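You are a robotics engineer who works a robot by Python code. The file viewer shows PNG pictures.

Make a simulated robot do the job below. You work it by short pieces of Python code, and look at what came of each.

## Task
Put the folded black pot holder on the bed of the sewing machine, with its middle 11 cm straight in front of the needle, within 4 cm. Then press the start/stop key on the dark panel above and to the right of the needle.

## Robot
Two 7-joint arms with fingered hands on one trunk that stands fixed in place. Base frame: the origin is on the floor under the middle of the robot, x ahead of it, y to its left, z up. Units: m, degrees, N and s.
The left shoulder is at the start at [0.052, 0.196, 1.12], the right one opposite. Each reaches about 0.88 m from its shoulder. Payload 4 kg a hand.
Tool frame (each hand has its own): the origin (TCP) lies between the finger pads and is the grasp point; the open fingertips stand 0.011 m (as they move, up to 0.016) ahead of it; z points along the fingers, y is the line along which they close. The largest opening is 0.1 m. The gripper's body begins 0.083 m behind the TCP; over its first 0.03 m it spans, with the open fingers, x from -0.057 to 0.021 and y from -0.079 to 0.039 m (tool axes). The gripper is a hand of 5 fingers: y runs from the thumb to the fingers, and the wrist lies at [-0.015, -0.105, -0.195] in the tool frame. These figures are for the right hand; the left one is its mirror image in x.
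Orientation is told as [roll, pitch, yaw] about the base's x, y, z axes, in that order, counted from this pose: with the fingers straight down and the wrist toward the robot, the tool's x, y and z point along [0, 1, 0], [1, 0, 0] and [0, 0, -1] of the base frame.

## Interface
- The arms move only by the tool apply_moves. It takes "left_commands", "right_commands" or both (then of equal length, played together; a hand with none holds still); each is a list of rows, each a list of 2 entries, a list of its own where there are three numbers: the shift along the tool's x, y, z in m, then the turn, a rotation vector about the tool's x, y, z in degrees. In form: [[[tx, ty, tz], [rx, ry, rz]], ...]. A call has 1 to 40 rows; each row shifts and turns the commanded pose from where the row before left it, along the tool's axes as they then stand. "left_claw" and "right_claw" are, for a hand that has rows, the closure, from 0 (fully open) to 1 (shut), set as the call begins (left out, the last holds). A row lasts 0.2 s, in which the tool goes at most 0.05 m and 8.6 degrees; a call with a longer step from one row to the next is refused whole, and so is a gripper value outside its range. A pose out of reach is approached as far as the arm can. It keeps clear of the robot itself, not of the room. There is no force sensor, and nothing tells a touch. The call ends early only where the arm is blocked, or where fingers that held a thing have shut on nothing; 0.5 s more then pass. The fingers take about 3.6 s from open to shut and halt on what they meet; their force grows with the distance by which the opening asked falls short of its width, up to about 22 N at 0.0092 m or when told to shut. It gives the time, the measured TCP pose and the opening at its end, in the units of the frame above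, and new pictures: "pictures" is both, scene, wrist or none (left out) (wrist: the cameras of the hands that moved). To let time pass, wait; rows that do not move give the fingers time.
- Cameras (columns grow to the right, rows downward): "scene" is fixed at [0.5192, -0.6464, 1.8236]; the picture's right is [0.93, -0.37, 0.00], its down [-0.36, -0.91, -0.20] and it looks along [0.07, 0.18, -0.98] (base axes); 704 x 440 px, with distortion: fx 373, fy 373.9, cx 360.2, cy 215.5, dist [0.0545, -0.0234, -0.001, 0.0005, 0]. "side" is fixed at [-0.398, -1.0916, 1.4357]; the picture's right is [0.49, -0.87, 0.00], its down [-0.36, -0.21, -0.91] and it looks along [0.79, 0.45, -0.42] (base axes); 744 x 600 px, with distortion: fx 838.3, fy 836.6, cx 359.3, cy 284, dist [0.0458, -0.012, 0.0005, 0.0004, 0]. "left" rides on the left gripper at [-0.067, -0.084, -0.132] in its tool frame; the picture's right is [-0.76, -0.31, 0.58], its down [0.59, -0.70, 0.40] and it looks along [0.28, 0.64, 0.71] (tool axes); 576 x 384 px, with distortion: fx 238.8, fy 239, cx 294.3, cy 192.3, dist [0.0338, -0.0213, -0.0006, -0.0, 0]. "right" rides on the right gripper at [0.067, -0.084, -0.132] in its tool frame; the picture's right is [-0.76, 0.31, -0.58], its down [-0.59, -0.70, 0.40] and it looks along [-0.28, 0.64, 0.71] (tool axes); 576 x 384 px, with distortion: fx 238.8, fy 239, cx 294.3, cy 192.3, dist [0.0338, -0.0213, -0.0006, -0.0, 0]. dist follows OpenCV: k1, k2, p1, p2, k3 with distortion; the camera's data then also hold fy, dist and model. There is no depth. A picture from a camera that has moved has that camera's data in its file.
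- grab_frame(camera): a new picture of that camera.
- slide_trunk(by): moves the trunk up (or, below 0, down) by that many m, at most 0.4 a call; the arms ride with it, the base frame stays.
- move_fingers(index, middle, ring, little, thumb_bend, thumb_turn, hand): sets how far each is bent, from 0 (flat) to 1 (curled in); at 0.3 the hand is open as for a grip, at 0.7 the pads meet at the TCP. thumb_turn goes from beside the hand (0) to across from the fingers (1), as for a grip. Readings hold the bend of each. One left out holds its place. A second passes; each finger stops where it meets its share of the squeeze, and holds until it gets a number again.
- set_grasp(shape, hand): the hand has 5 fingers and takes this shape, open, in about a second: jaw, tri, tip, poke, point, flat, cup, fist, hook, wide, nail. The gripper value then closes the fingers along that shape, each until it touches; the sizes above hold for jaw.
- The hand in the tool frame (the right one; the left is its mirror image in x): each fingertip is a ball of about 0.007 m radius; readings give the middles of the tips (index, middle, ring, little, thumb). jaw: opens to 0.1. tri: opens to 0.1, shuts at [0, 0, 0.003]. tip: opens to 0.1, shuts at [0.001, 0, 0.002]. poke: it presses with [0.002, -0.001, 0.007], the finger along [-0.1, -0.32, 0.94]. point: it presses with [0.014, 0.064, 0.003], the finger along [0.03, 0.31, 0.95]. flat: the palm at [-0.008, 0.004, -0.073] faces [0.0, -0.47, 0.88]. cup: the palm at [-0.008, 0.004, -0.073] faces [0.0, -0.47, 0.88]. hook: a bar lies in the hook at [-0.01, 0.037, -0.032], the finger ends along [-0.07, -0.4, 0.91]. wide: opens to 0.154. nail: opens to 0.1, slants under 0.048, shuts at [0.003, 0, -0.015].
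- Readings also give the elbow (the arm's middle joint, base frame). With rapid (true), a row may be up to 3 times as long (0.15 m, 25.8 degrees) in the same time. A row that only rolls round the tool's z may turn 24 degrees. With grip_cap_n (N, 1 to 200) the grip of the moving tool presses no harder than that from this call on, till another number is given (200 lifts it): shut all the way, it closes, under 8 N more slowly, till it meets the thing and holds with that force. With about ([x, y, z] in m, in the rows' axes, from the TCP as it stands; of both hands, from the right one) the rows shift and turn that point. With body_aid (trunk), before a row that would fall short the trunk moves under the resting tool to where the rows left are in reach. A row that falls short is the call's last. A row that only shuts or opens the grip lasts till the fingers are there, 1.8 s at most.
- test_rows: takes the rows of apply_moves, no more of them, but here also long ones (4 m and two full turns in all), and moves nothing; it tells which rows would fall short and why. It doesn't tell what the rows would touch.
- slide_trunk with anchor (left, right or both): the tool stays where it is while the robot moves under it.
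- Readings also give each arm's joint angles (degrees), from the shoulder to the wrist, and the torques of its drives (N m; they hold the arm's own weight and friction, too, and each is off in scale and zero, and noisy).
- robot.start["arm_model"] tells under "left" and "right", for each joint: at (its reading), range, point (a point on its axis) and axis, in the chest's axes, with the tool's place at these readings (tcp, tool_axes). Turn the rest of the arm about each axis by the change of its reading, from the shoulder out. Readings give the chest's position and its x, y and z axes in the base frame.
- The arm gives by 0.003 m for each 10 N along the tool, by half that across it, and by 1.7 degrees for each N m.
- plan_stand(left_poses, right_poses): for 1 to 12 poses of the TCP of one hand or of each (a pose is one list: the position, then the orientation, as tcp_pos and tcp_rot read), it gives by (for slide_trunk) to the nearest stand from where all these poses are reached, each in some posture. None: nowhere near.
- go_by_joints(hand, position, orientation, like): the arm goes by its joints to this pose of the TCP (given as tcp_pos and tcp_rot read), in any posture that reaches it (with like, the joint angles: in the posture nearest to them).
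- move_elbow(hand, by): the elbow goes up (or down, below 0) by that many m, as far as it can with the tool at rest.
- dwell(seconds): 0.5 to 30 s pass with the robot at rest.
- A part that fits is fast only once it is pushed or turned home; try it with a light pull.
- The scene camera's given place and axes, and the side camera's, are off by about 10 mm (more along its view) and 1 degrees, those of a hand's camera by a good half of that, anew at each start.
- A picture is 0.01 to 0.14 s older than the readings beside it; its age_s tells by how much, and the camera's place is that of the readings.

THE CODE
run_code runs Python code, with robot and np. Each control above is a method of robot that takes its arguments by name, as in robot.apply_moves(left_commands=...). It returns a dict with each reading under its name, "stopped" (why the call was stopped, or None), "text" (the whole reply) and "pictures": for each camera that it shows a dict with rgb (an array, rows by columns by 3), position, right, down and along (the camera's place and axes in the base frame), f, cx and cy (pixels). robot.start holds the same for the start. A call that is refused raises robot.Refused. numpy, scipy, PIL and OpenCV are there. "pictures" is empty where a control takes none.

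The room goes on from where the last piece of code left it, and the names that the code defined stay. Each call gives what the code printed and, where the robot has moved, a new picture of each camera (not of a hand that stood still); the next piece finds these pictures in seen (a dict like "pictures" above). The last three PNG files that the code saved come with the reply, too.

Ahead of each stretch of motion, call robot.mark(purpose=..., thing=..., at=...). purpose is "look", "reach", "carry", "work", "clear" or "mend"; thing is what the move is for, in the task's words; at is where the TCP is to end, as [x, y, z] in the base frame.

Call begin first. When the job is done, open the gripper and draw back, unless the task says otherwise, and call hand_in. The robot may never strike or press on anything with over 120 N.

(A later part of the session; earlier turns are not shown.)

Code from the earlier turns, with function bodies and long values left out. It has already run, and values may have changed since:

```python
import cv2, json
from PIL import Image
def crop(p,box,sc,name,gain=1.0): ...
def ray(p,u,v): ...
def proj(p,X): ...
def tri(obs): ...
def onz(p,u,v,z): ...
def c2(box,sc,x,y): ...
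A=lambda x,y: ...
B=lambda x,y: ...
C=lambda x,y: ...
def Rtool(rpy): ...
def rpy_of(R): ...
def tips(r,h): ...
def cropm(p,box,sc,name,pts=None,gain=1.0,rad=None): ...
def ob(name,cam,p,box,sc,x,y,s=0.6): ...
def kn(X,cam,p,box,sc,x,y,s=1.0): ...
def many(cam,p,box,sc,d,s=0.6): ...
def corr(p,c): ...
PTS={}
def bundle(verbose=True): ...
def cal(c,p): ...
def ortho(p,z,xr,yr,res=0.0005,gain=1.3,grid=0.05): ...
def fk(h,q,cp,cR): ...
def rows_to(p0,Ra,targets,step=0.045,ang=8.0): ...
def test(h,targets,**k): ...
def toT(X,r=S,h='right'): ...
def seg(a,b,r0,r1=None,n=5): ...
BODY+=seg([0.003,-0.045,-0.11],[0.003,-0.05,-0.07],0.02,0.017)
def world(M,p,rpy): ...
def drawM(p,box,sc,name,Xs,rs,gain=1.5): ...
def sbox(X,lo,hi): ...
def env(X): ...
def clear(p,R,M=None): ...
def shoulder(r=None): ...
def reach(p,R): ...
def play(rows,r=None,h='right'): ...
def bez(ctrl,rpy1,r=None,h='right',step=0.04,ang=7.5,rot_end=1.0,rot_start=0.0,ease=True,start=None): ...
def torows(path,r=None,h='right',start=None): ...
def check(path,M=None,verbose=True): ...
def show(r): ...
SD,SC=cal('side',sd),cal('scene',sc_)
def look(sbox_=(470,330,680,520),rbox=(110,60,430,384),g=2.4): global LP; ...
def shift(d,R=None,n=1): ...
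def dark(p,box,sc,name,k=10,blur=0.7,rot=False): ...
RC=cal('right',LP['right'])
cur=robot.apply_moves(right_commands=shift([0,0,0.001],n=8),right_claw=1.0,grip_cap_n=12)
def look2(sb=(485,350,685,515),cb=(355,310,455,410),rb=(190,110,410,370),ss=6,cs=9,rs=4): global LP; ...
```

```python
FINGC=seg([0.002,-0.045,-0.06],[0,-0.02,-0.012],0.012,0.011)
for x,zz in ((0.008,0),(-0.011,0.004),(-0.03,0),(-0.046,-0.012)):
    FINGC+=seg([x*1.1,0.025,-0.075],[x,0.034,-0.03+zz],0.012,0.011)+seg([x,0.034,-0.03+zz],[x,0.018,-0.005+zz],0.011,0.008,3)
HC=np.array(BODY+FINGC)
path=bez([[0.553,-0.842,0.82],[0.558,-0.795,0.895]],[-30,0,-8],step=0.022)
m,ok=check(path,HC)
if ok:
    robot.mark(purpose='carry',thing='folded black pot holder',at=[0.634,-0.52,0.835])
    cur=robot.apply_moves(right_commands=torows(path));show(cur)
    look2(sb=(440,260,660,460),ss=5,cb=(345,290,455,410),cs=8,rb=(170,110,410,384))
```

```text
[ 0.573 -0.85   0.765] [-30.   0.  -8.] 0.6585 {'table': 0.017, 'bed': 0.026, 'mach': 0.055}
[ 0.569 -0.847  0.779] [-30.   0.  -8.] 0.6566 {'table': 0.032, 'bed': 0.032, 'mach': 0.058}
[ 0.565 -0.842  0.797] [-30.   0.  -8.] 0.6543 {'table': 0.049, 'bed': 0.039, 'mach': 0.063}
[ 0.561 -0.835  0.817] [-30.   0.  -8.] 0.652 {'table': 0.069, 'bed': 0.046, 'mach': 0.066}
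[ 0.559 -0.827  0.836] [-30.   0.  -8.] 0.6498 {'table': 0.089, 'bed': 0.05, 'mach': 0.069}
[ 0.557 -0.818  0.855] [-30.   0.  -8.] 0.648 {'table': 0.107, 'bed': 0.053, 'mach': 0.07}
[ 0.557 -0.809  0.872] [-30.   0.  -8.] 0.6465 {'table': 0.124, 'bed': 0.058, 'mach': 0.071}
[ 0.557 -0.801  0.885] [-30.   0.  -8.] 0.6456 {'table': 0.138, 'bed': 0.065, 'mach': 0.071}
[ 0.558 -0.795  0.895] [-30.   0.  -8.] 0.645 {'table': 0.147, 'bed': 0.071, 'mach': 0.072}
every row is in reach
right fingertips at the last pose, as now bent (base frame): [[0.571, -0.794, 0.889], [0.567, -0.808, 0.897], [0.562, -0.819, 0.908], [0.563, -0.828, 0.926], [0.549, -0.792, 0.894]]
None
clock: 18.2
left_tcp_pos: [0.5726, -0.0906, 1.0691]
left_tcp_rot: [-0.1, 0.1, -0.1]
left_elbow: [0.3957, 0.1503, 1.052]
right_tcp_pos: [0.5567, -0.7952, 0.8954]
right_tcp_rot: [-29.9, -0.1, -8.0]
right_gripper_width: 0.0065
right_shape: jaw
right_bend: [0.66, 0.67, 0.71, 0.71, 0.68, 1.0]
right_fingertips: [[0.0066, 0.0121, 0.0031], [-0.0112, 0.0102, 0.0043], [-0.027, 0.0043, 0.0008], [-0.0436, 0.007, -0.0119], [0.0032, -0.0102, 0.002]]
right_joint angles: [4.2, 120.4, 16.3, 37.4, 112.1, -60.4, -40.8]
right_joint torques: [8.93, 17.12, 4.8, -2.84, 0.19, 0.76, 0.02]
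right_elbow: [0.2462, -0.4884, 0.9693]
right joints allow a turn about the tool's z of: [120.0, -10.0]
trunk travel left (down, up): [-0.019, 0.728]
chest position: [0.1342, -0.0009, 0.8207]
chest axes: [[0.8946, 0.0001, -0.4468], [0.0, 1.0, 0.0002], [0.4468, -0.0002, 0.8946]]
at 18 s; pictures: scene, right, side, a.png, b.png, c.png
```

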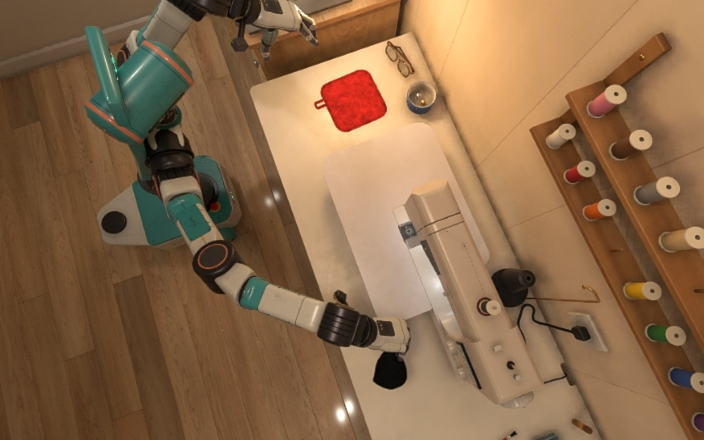

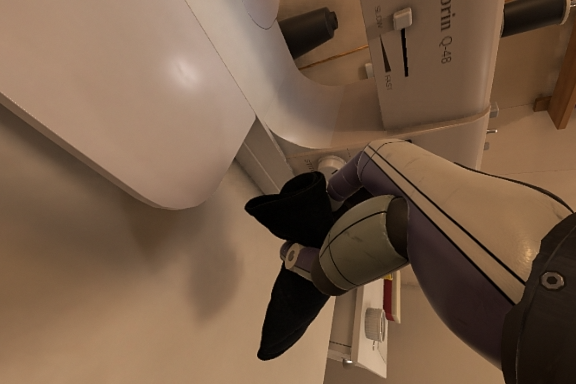

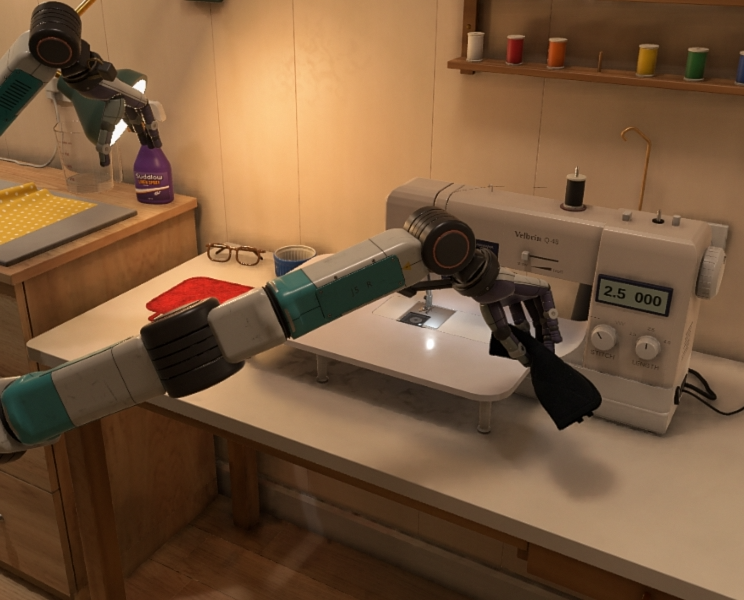

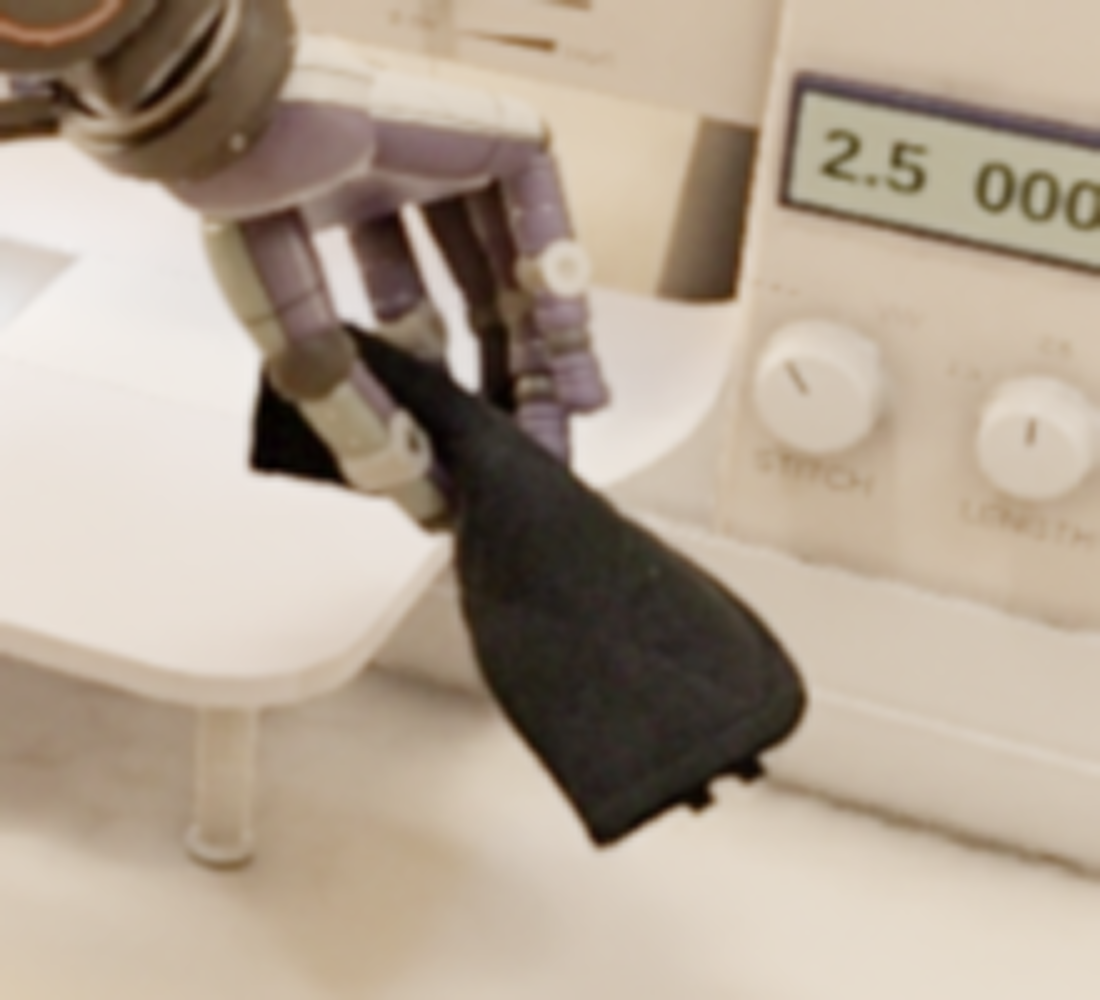

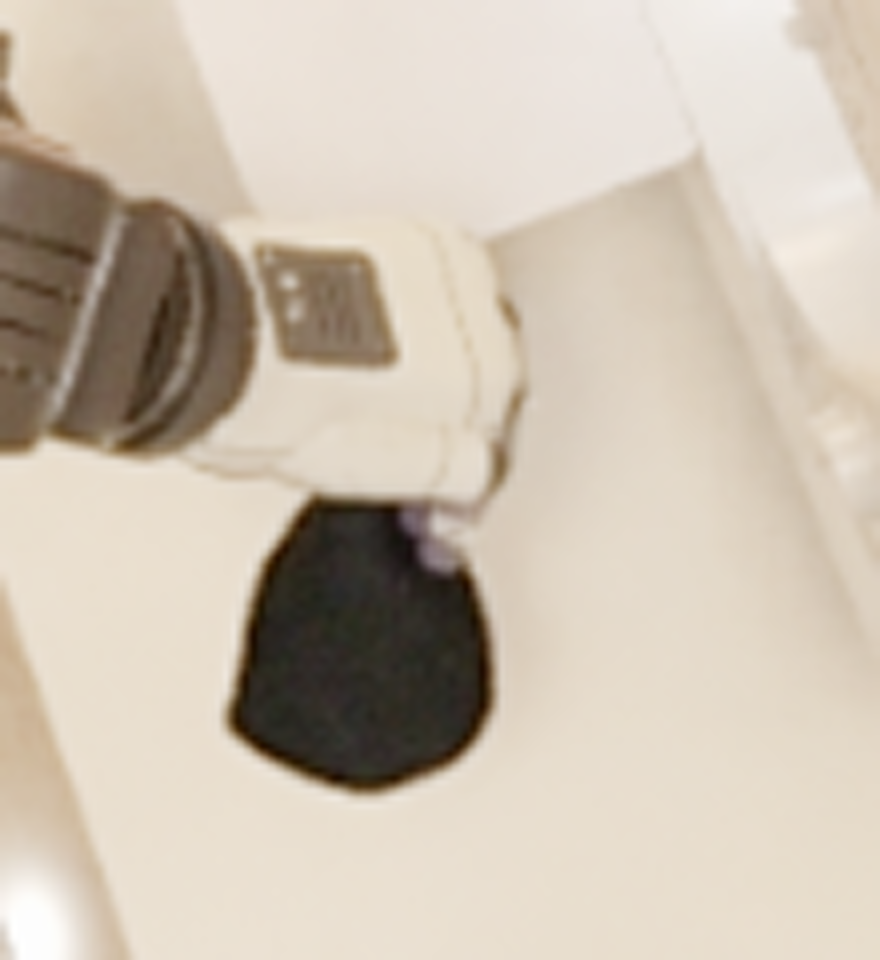

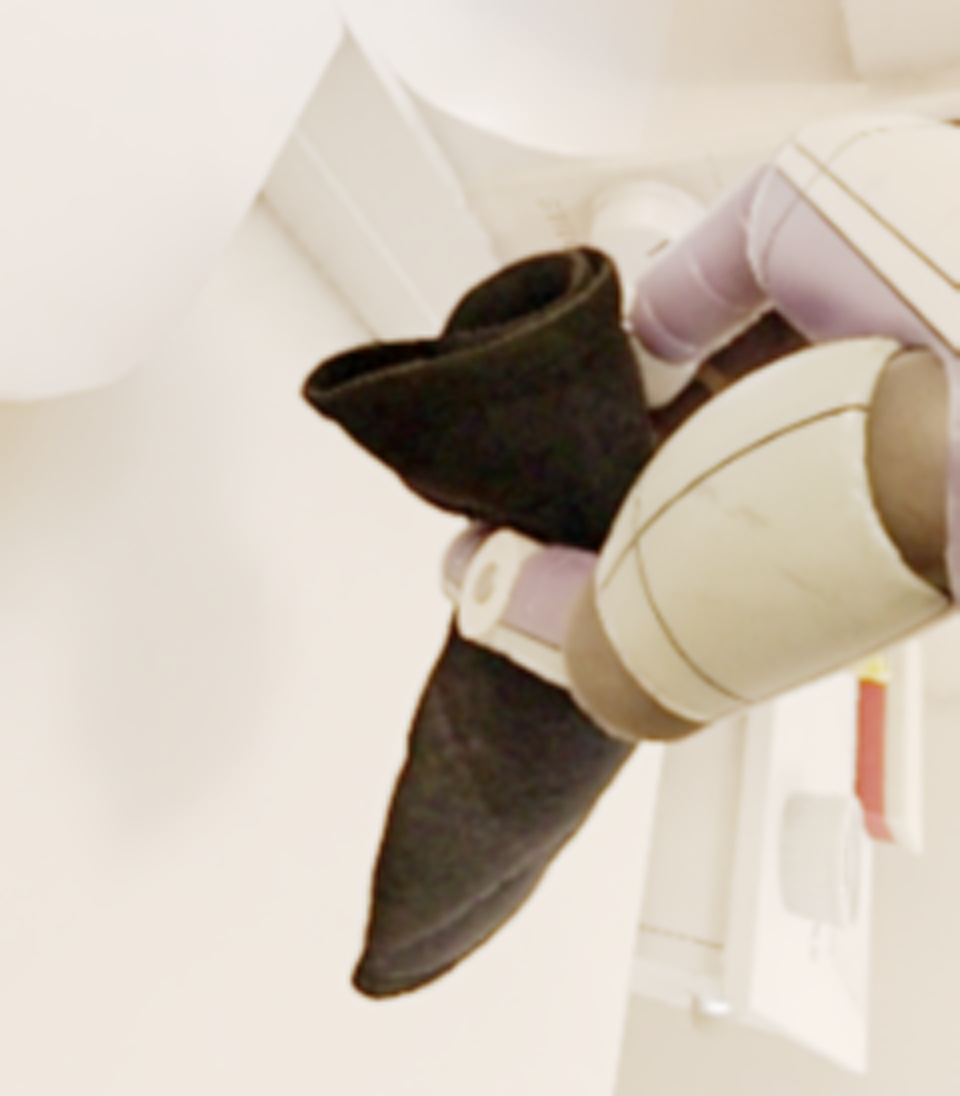

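```python
RC=cal('right',LP['right']);P2=dict(LP);S2=cur
low=tri([(SD,*c2((440,260),5,600,848)),(SC,*c2((345,290),8,228,720)),(RC,*c2((170,110),4,358,988))]);print('low corner',low)
zc=max(0.895,0.8954+(0.84-low[0][2]))
path=bez([[0.57,-0.74,zc+0.01],[0.600,-0.665,zc]],[-30,0,-1],step=0.035,ease=False)
m,ok=check(path,HC)
if ok and m>0.02:
    robot.mark(purpose='carry',thing='folded black pot holder',at=[0.628,-0.524,0.835])
    cur=robot.apply_moves(right_commands=torows(path));show(cur)
    P3={c:robot.grab_frame(camera=c)['pictures'][c] for c in('side','right','scene')};S3=cur
    def front(p,x=0.7115,yr=(-0.69,-0.57),zr=(0.875,0.99),res=0.000125,gain=1.6):
        ys=np.arange(yr[1],yr[0],-res);zs=np.arange(zr[1],zr[0],-res)
        Zz,Y=np.meshgrid(zs,ys,indexing='ij')
        uv=proj(p,np.stack([np.full(Y.size,x),Y.ravel(),Zz.ravel()],1)).reshape(*Y.shape,2).astype(np.float32)
        im=cv2.remap(p['rgb'],uv[...,0],uv[...,1],cv2.INTER_LANCZOS4)
        return (255*(im/255.)**(1/gain)).astype(np.uint8)
    Image.fromarray(front(cal('right',P3['right']))).save('a.png')
    Image.fromarray(front(SD)).save('b.png')
```

```text
low corner (array([ 0.4816, -0.8645,  0.8477]), [0.0008, 0.0007, 0.001])
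[ 0.566 -0.762  0.899] [-30.  -0.  -6.] 0.6259 {'table': 0.152, 'bed': 0.071, 'mach': 0.068}
[ 0.576 -0.729  0.9  ] [-30.  -0.  -4.] 0.6081 {'table': 0.152, 'bed': 0.071, 'mach': 0.072}
[ 0.588 -0.697  0.898] [-30.  -0.  -3.] 0.5914 {'table': 0.151, 'bed': 0.07, 'mach': 0.073}
[ 0.6   -0.665  0.895] [-30.   0.  -1.] 0.576 {'table': 0.147, 'bed': 0.066, 'mach': 0.062}
every row is in reach
right fingertips at the last pose, as now bent (base frame): [[0.612, -0.661, 0.888], [0.61, -0.676, 0.896], [0.604, -0.689, 0.907], [0.607, -0.696, 0.926], [0.59, -0.664, 0.891]]
None
clock: 19.7
left_tcp_pos: [0.5726, -0.0907, 1.0691]
left_tcp_rot: [-0.1, 0.0, -0.1]
left_elbow: [0.3957, 0.1503, 1.052]
right_tcp_pos: [0.5997, -0.661, 0.8942]
right_tcp_rot: [-30.1, -0.1, -1.0]
right_gripper_width: 0.0062
right_shape: jaw
right_bend: [0.66, 0.67, 0.71, 0.71, 0.68, 1.0]
right_fingertips: [[0.0066, 0.0121, 0.0031], [-0.0112, 0.0102, 0.0043], [-0.027, 0.0043, 0.0008], [-0.0436, 0.007, -0.0119], [0.0032, -0.0102, 0.002]]
right_joint angles: [21.1, 122.4, 7.4, 71.0, 101.7, -58.1, -17.7]
right_joint torques: [8.56, 15.46, 6.95, -3.72, -0.11, 0.73, 0.01]
right_elbow: [0.1978, -0.4809, 0.9959]
right joints allow a turn about the tool's z of: [150.0, -40.0]
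trunk travel left (down, up): [-0.019, 0.728]
chest position: [0.1343, -0.0009, 0.8203]
chest axes: [[0.8943, 0.0001, -0.4474], [0.0, 1.0, 0.0002], [0.4474, -0.0002, 0.8943]]
at 20 s; pictures: scene, right, side, a.png, b.png
```

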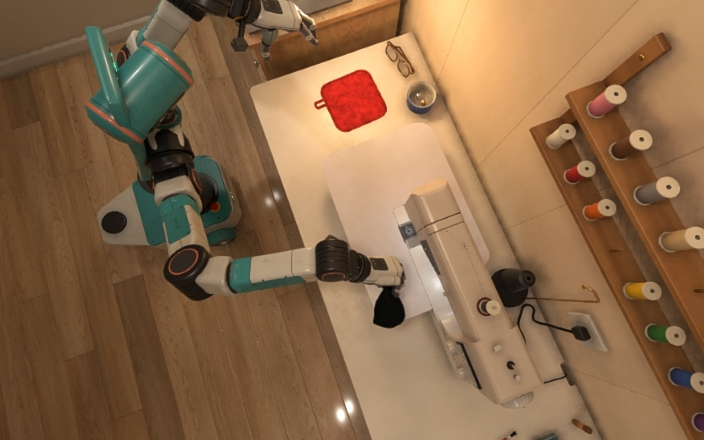

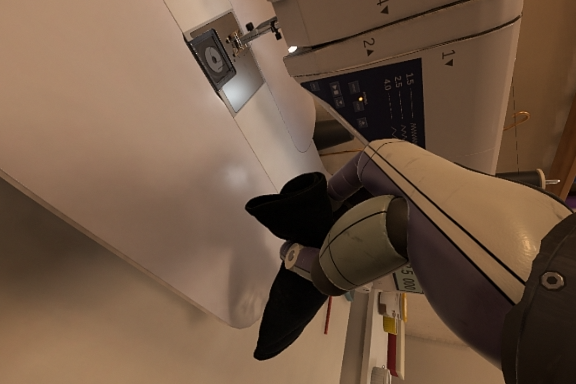

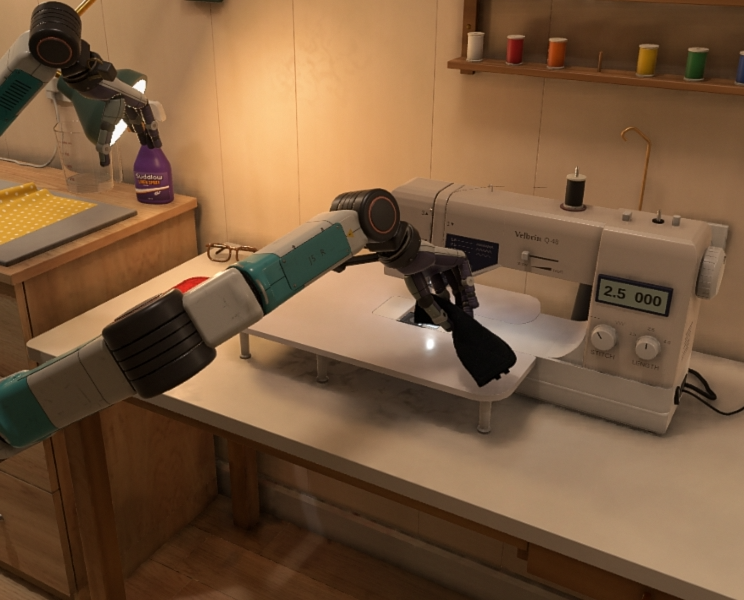

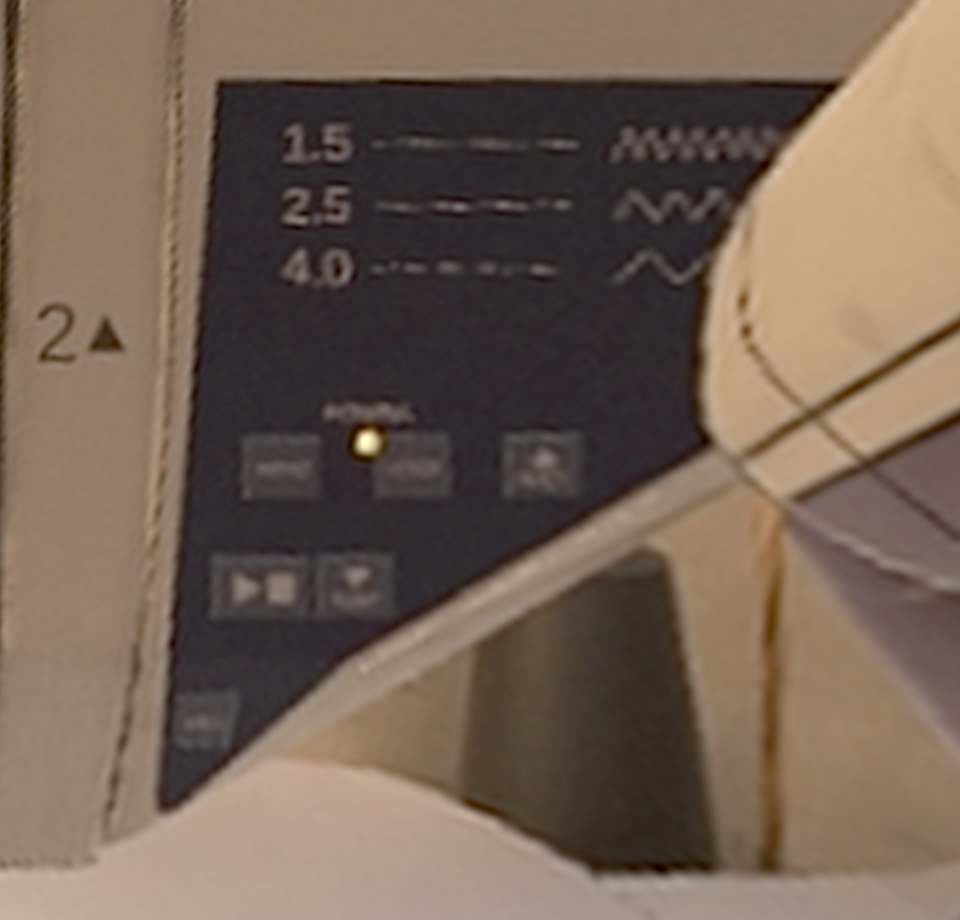

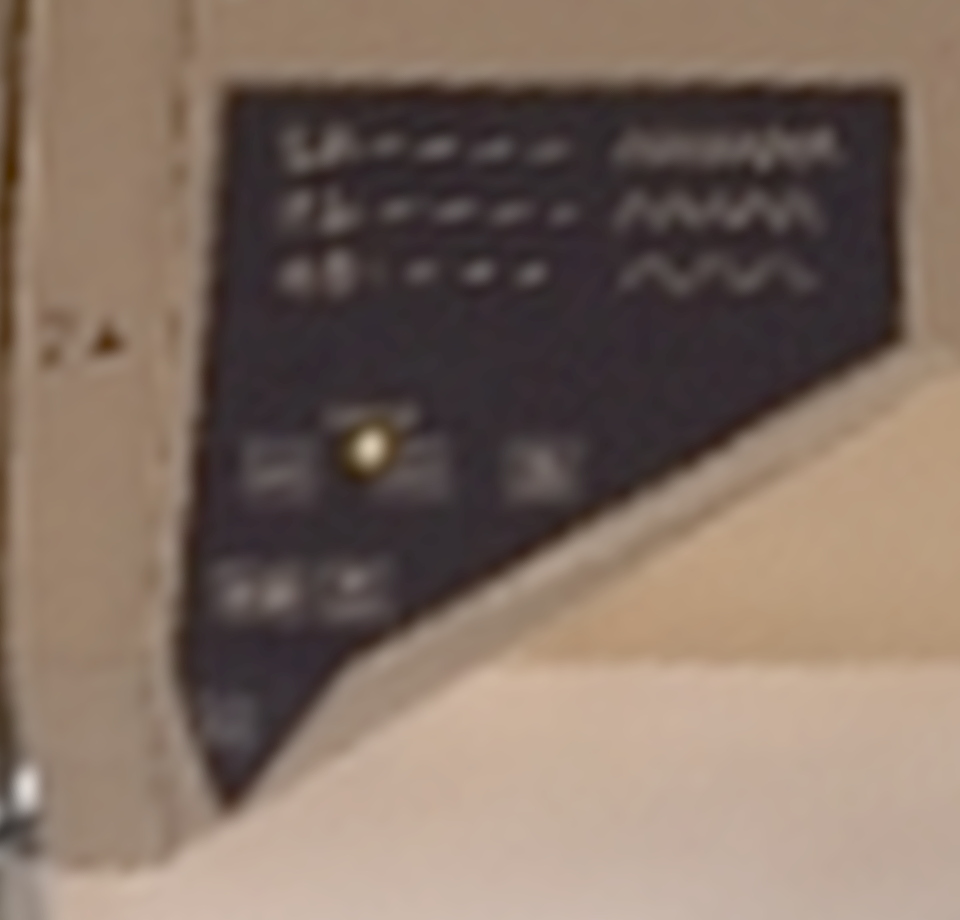

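```python
R3=cal('right',P3['right'])
cropm(R3,(175,0,315,120),8,'a.png',np.array([[0.742,-0.550,z] for z in (0.82,0.835,0.85)]+[PTS['bobbin'],PTS['plateFR']]),1.5)
cropm(SD,(395,265,465,335),12,'b.png',np.array([[0.742,-0.550,z] for z in (0.82,0.835,0.85)]),1.5)
Image.fromarray(ortho(R3,0.8205,(0.66,0.80),(-0.62,-0.50),res=0.0002,grid=0.02)).save('c.png')
```

```text
at 20 s; pictures: a.png, b.png, c.png
```

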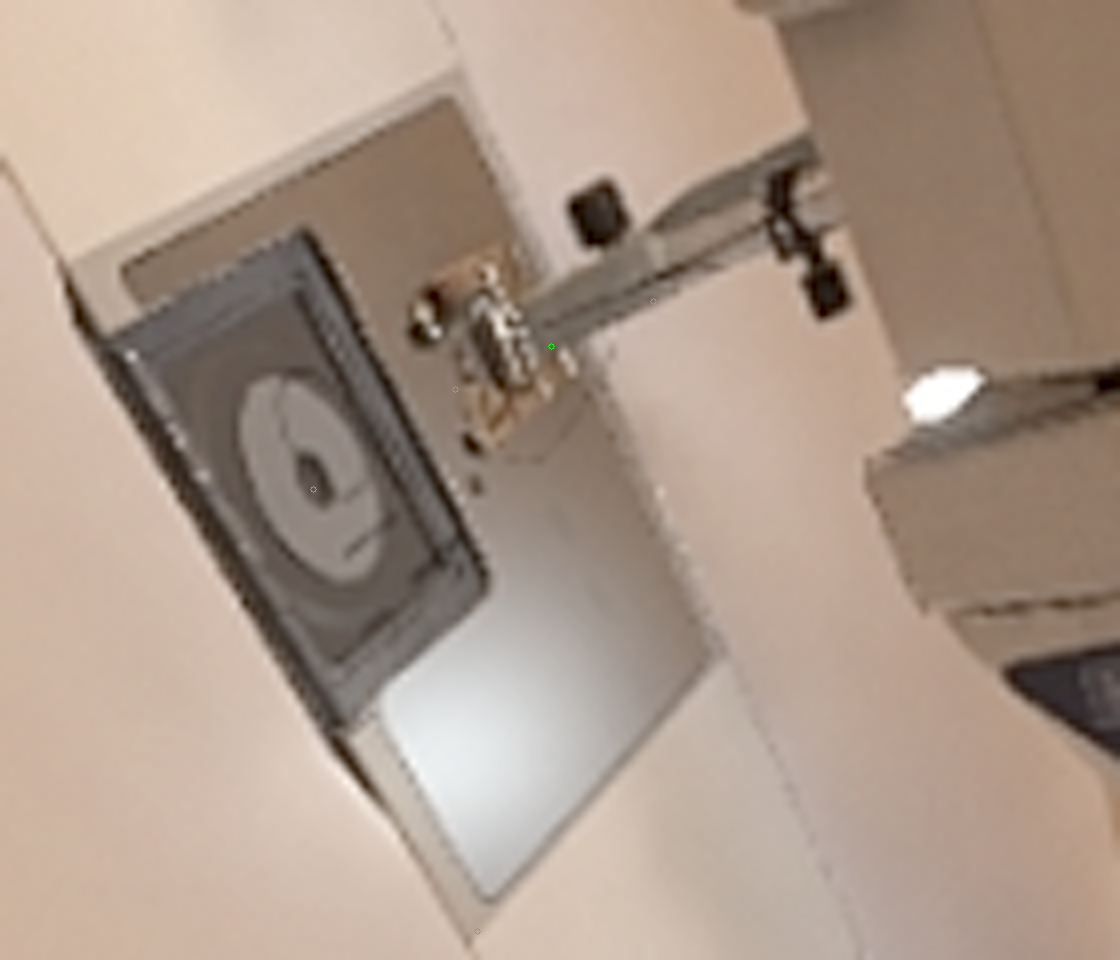

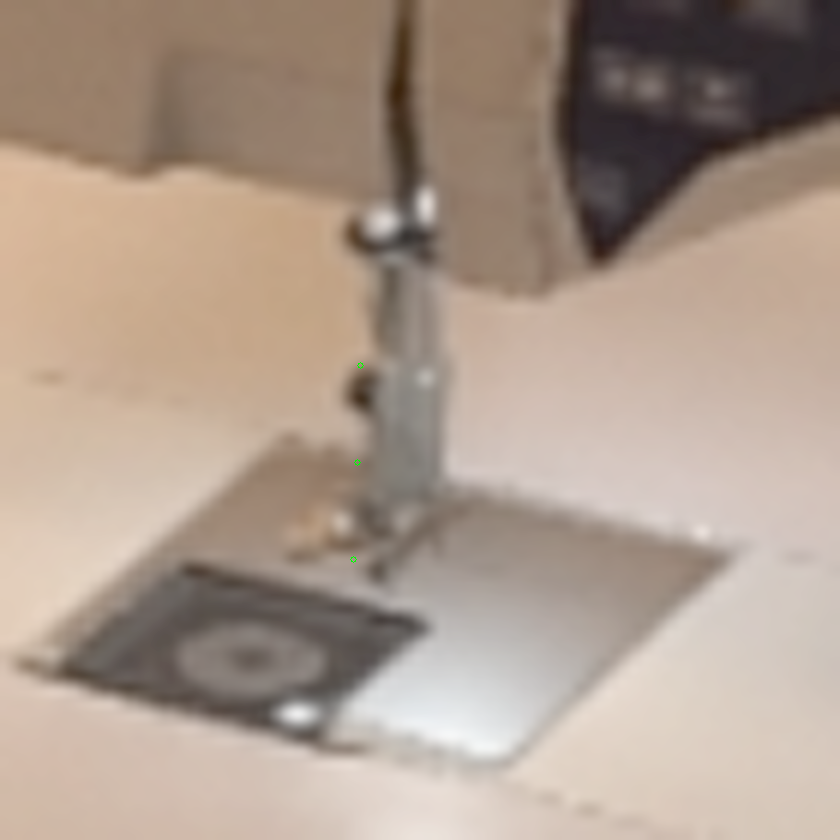

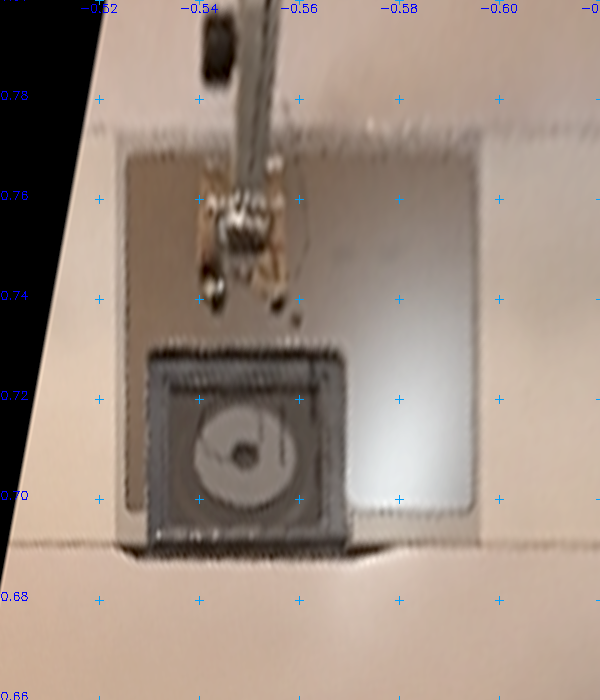

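```python
PL=[0.634,-0.523,0.8355];RL=[-30,0,8]
path=bez([[0.625,-0.60,0.888],[0.634,-0.555,0.868],PL],RL,step=0.025,rot_end=0.65)
m,ok=check(path,HC);print('open hand',clear(PL,RL))
if ok and m>0.005:
    robot.mark(purpose='carry',thing='folded black pot holder',at=PL)
    cur=robot.apply_moves(right_commands=torows(path));show(cur);print(tips(cur,'right').round(4))
    look2(sb=(290,240,510,420),ss=5,cb=(320,190,440,310),cs=8,rb=(170,110,410,384))
```

```text
[ 0.605 -0.649  0.893] [-30.  -0.   0.] 0.5671 {'table': 0.145, 'bed': 0.064, 'mach': 0.057}
[ 0.611 -0.631  0.89 ] [-30.  -0.   2.] 0.5593 {'table': 0.142, 'bed': 0.061, 'mach': 0.05}
[ 0.618 -0.611  0.885] [-30.  -0.   4.] 0.5494 {'table': 0.137, 'bed': 0.056, 'mach': 0.043}
[ 0.625 -0.588  0.878] [-30.  -0.   6.] 0.5376 {'table': 0.13, 'bed': 0.049, 'mach': 0.036}
[ 0.629 -0.567  0.868] [-30.   0.   8.] 0.5246 {'table': 0.12, 'bed': 0.039, 'mach': 0.03}
[ 0.632 -0.547  0.856] [-30.   0.   8.] 0.5109 {'table': 0.108, 'bed': 0.027, 'mach': 0.027}
[ 0.634 -0.533  0.845] [-30.   0.   8.] 0.4989 {'table': 0.097, 'bed': 0.016, 'mach': 0.026}
[ 0.634 -0.523  0.836] [-30.   0.   8.] 0.4902 {'table': 0.088, 'bed': 0.007, 'mach': 0.026}
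every row is in reach
right fingertips at the last pose, as now bent (base frame): [[0.646, -0.521, 0.83], [0.646, -0.537, 0.837], [0.642, -0.55, 0.848], [0.645, -0.556, 0.867], [0.624, -0.527, 0.833]]
open hand {'table': 0.092, 'bed': 0.011, 'mach': 0.006}
None
clock: 22.5
left_tcp_pos: [0.5725, -0.0906, 1.0691]
left_tcp_rot: [-0.1, 0.0, -0.1]
left_elbow: [0.3957, 0.1503, 1.052]
right_tcp_pos: [0.6342, -0.5254, 0.8355]
right_tcp_rot: [-29.8, 0.1, 8.1]
right_gripper_width: 0.006
right_shape: jaw
right_bend: [0.66, 0.67, 0.71, 0.71, 0.68, 1.0]
right_fingertips: [[0.0066, 0.0121, 0.0031], [-0.0112, 0.0102, 0.0043], [-0.027, 0.0043, 0.0008], [-0.0412, 0.0058, -0.0119], [0.0023, -0.0106, 0.0032]]
right_joint angles: [21.4, 125.4, 6.3, 94.8, 94.5, -50.3, 1.2]
right_joint torques: [8.82, 12.64, 7.25, -4.47, -0.22, 0.56, 0.0]
right_elbow: [0.2017, -0.4736, 1.0096]
right joints allow a turn about the tool's z of: [150.0, -110.0]
trunk travel left (down, up): [-0.019, 0.728]
chest position: [0.1342, -0.0008, 0.8203]
chest axes: [[0.8944, 0.0001, -0.4473], [0.0, 1.0, 0.0002], [0.4473, -0.0002, 0.8944]]
[[ 0.6456 -0.5196  0.8295]
 [ 0.646  -0.5357  0.8373]
 [ 0.6418 -0.5484  0.8482]
 [ 0.6442 -0.5541  0.8663]
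 [ 0.6236 -0.5265  0.8316]]
at 23 s; pictures: scene, right, side, a.png, b.png, c.png
```

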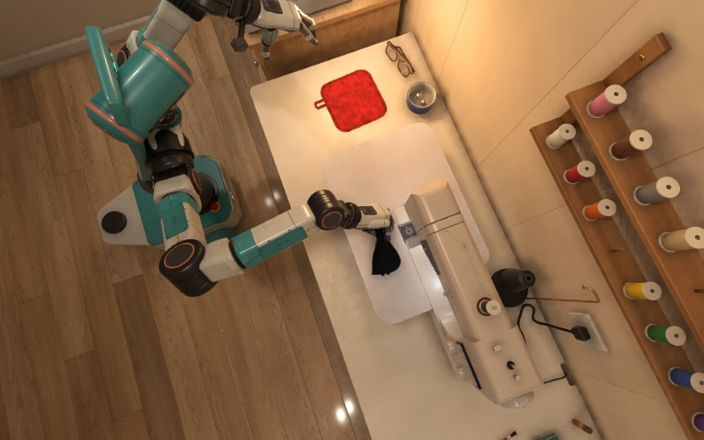

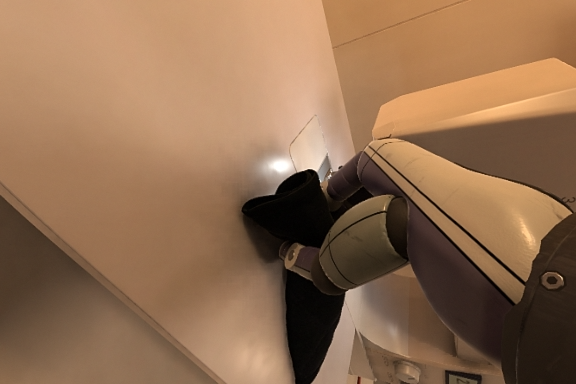

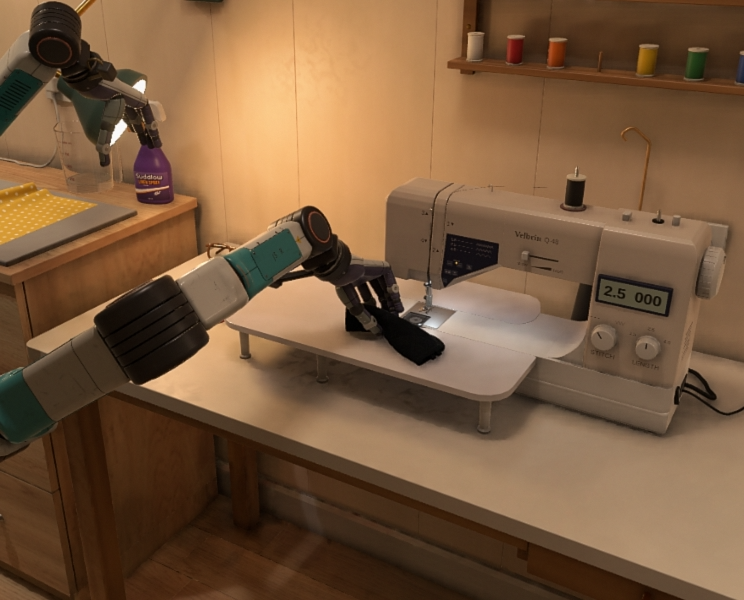

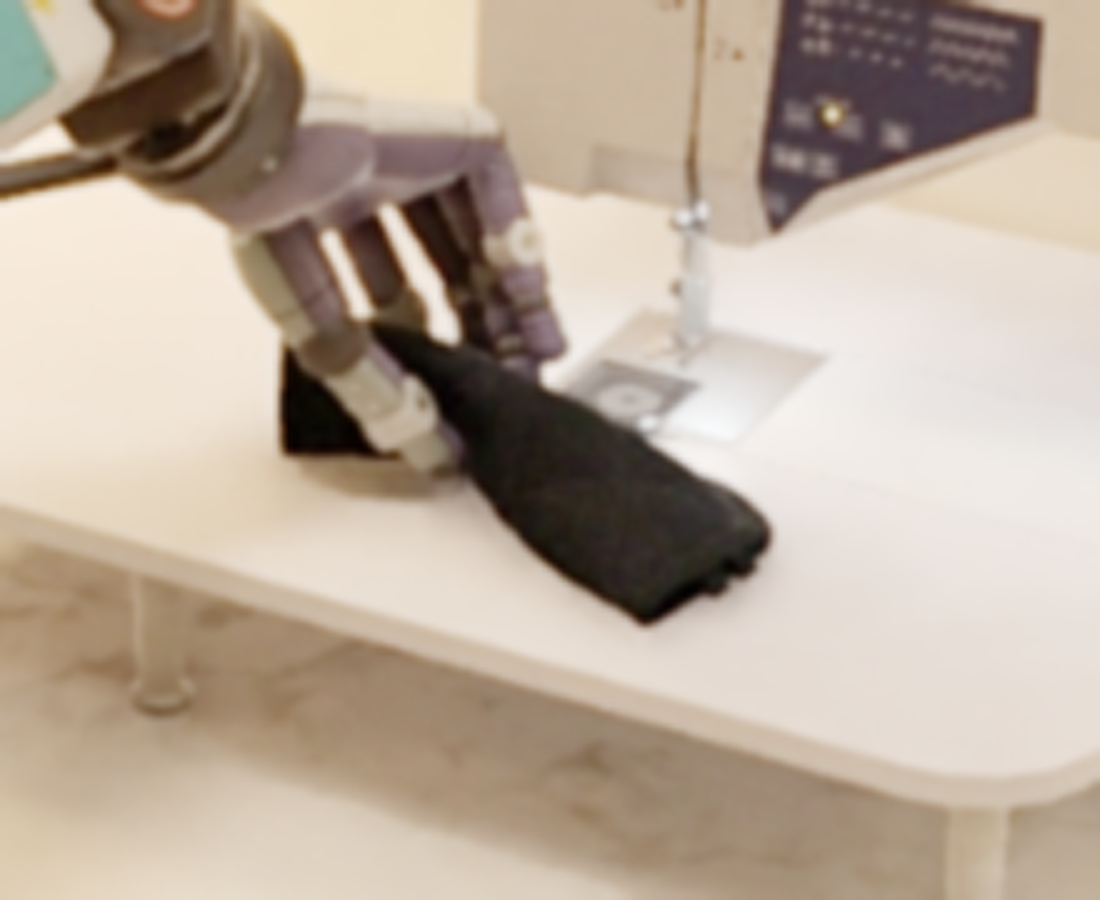

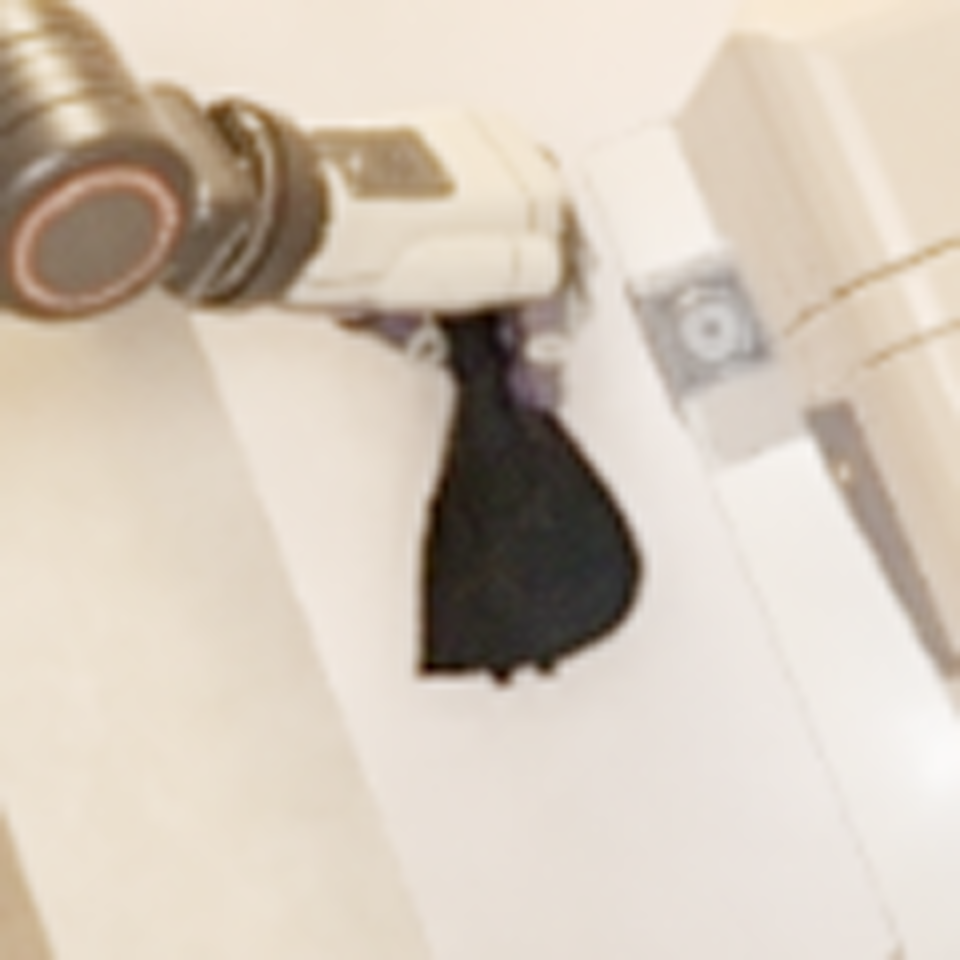

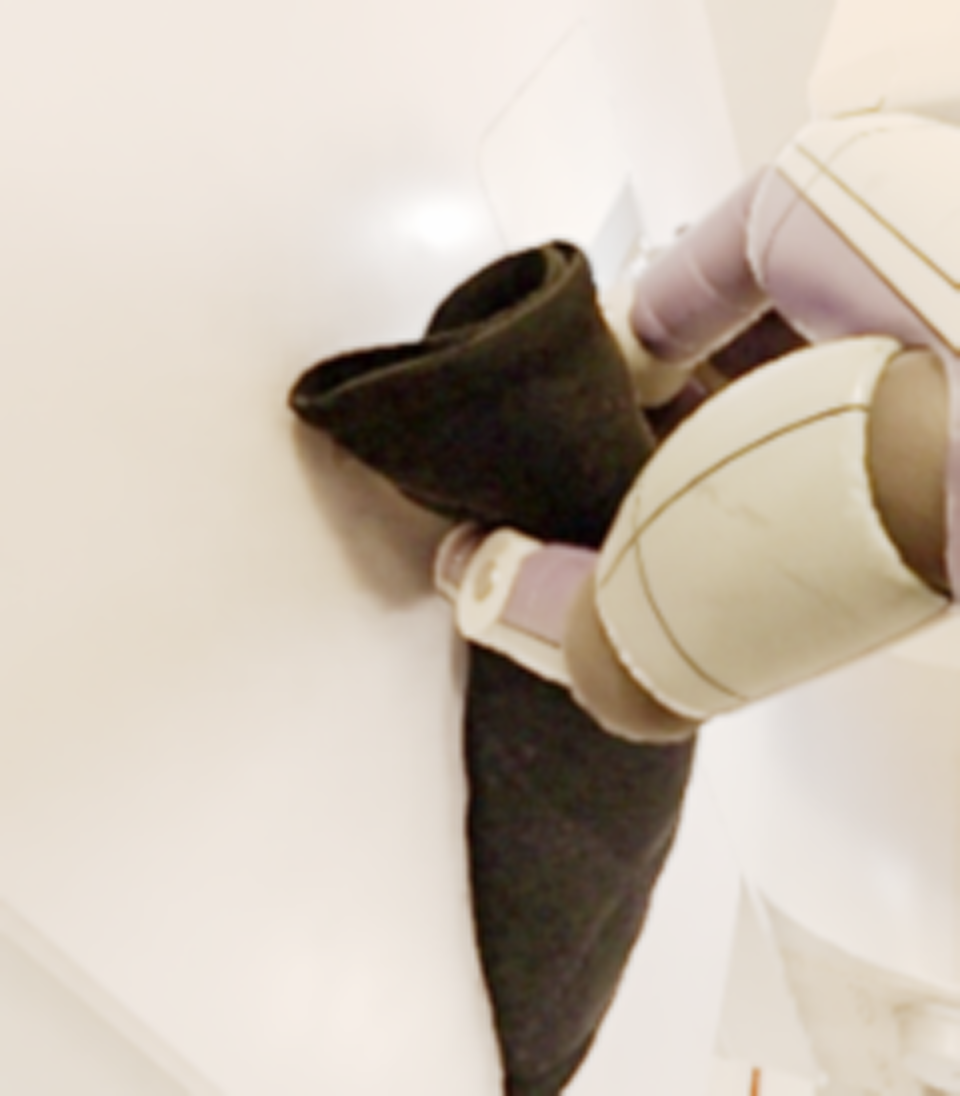

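```python
robot.mark(purpose='clear',thing='folded black pot holder',at=[0.631,-0.525,0.8365])
cur=robot.apply_moves(right_commands=shift([-0.003,0,0.001],n=10),right_claw=0.08);show(cur);print(tips(cur,'right').round(4))
look2(sb=(290,240,510,420),ss=5,cb=(320,190,440,310),cs=8,rb=(170,110,410,384))
```

```text
None
clock: 25.3
left_tcp_pos: [0.5726, -0.0905, 1.0691]
left_tcp_rot: [-0.1, 0.1, -0.1]
left_elbow: [0.3957, 0.1503, 1.052]
right_tcp_pos: [0.6329, -0.5261, 0.8374]
right_tcp_rot: [-29.6, 0.0, 8.3]
right_gripper_width: 0.0912
right_shape: jaw
right_bend: [0.33, 0.33, 0.33, 0.33, 0.34, 0.98]
right_fingertips: [[0.0064, 0.0522, 0.001], [-0.0111, 0.0526, 0.0042], [-0.028, 0.0532, 0.0014], [-0.0425, 0.051, -0.0192], [-0.0002, -0.0532, 0.0028]]
right_joint angles: [22.0, 125.1, 6.1, 95.0, 94.6, -50.7, 0.9]
right_joint torques: [9.12, 12.92, 6.82, -4.08, -0.35, 0.7, 0.11]
right_elbow: [0.1995, -0.4761, 1.0107]
right joints allow a turn about the tool's z of: [150.0, -110.0]
trunk travel left (down, up): [-0.019, 0.728]
chest position: [0.1343, -0.0008, 0.8203]
chest axes: [[0.8943, 0.0001, -0.4474], [0.0, 1.0, 0.0002], [0.4474, -0.0001, 0.8943]]
[[ 0.6838 -0.5135  0.8334]
 [ 0.6866 -0.5301  0.8392]
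 [ 0.6892 -0.5432  0.85  ]
 [ 0.6873 -0.5459  0.8751]
 [ 0.5805 -0.5353  0.8351]]
at 25 s; pictures: scene, right, side, a.png, b.png, c.png
```

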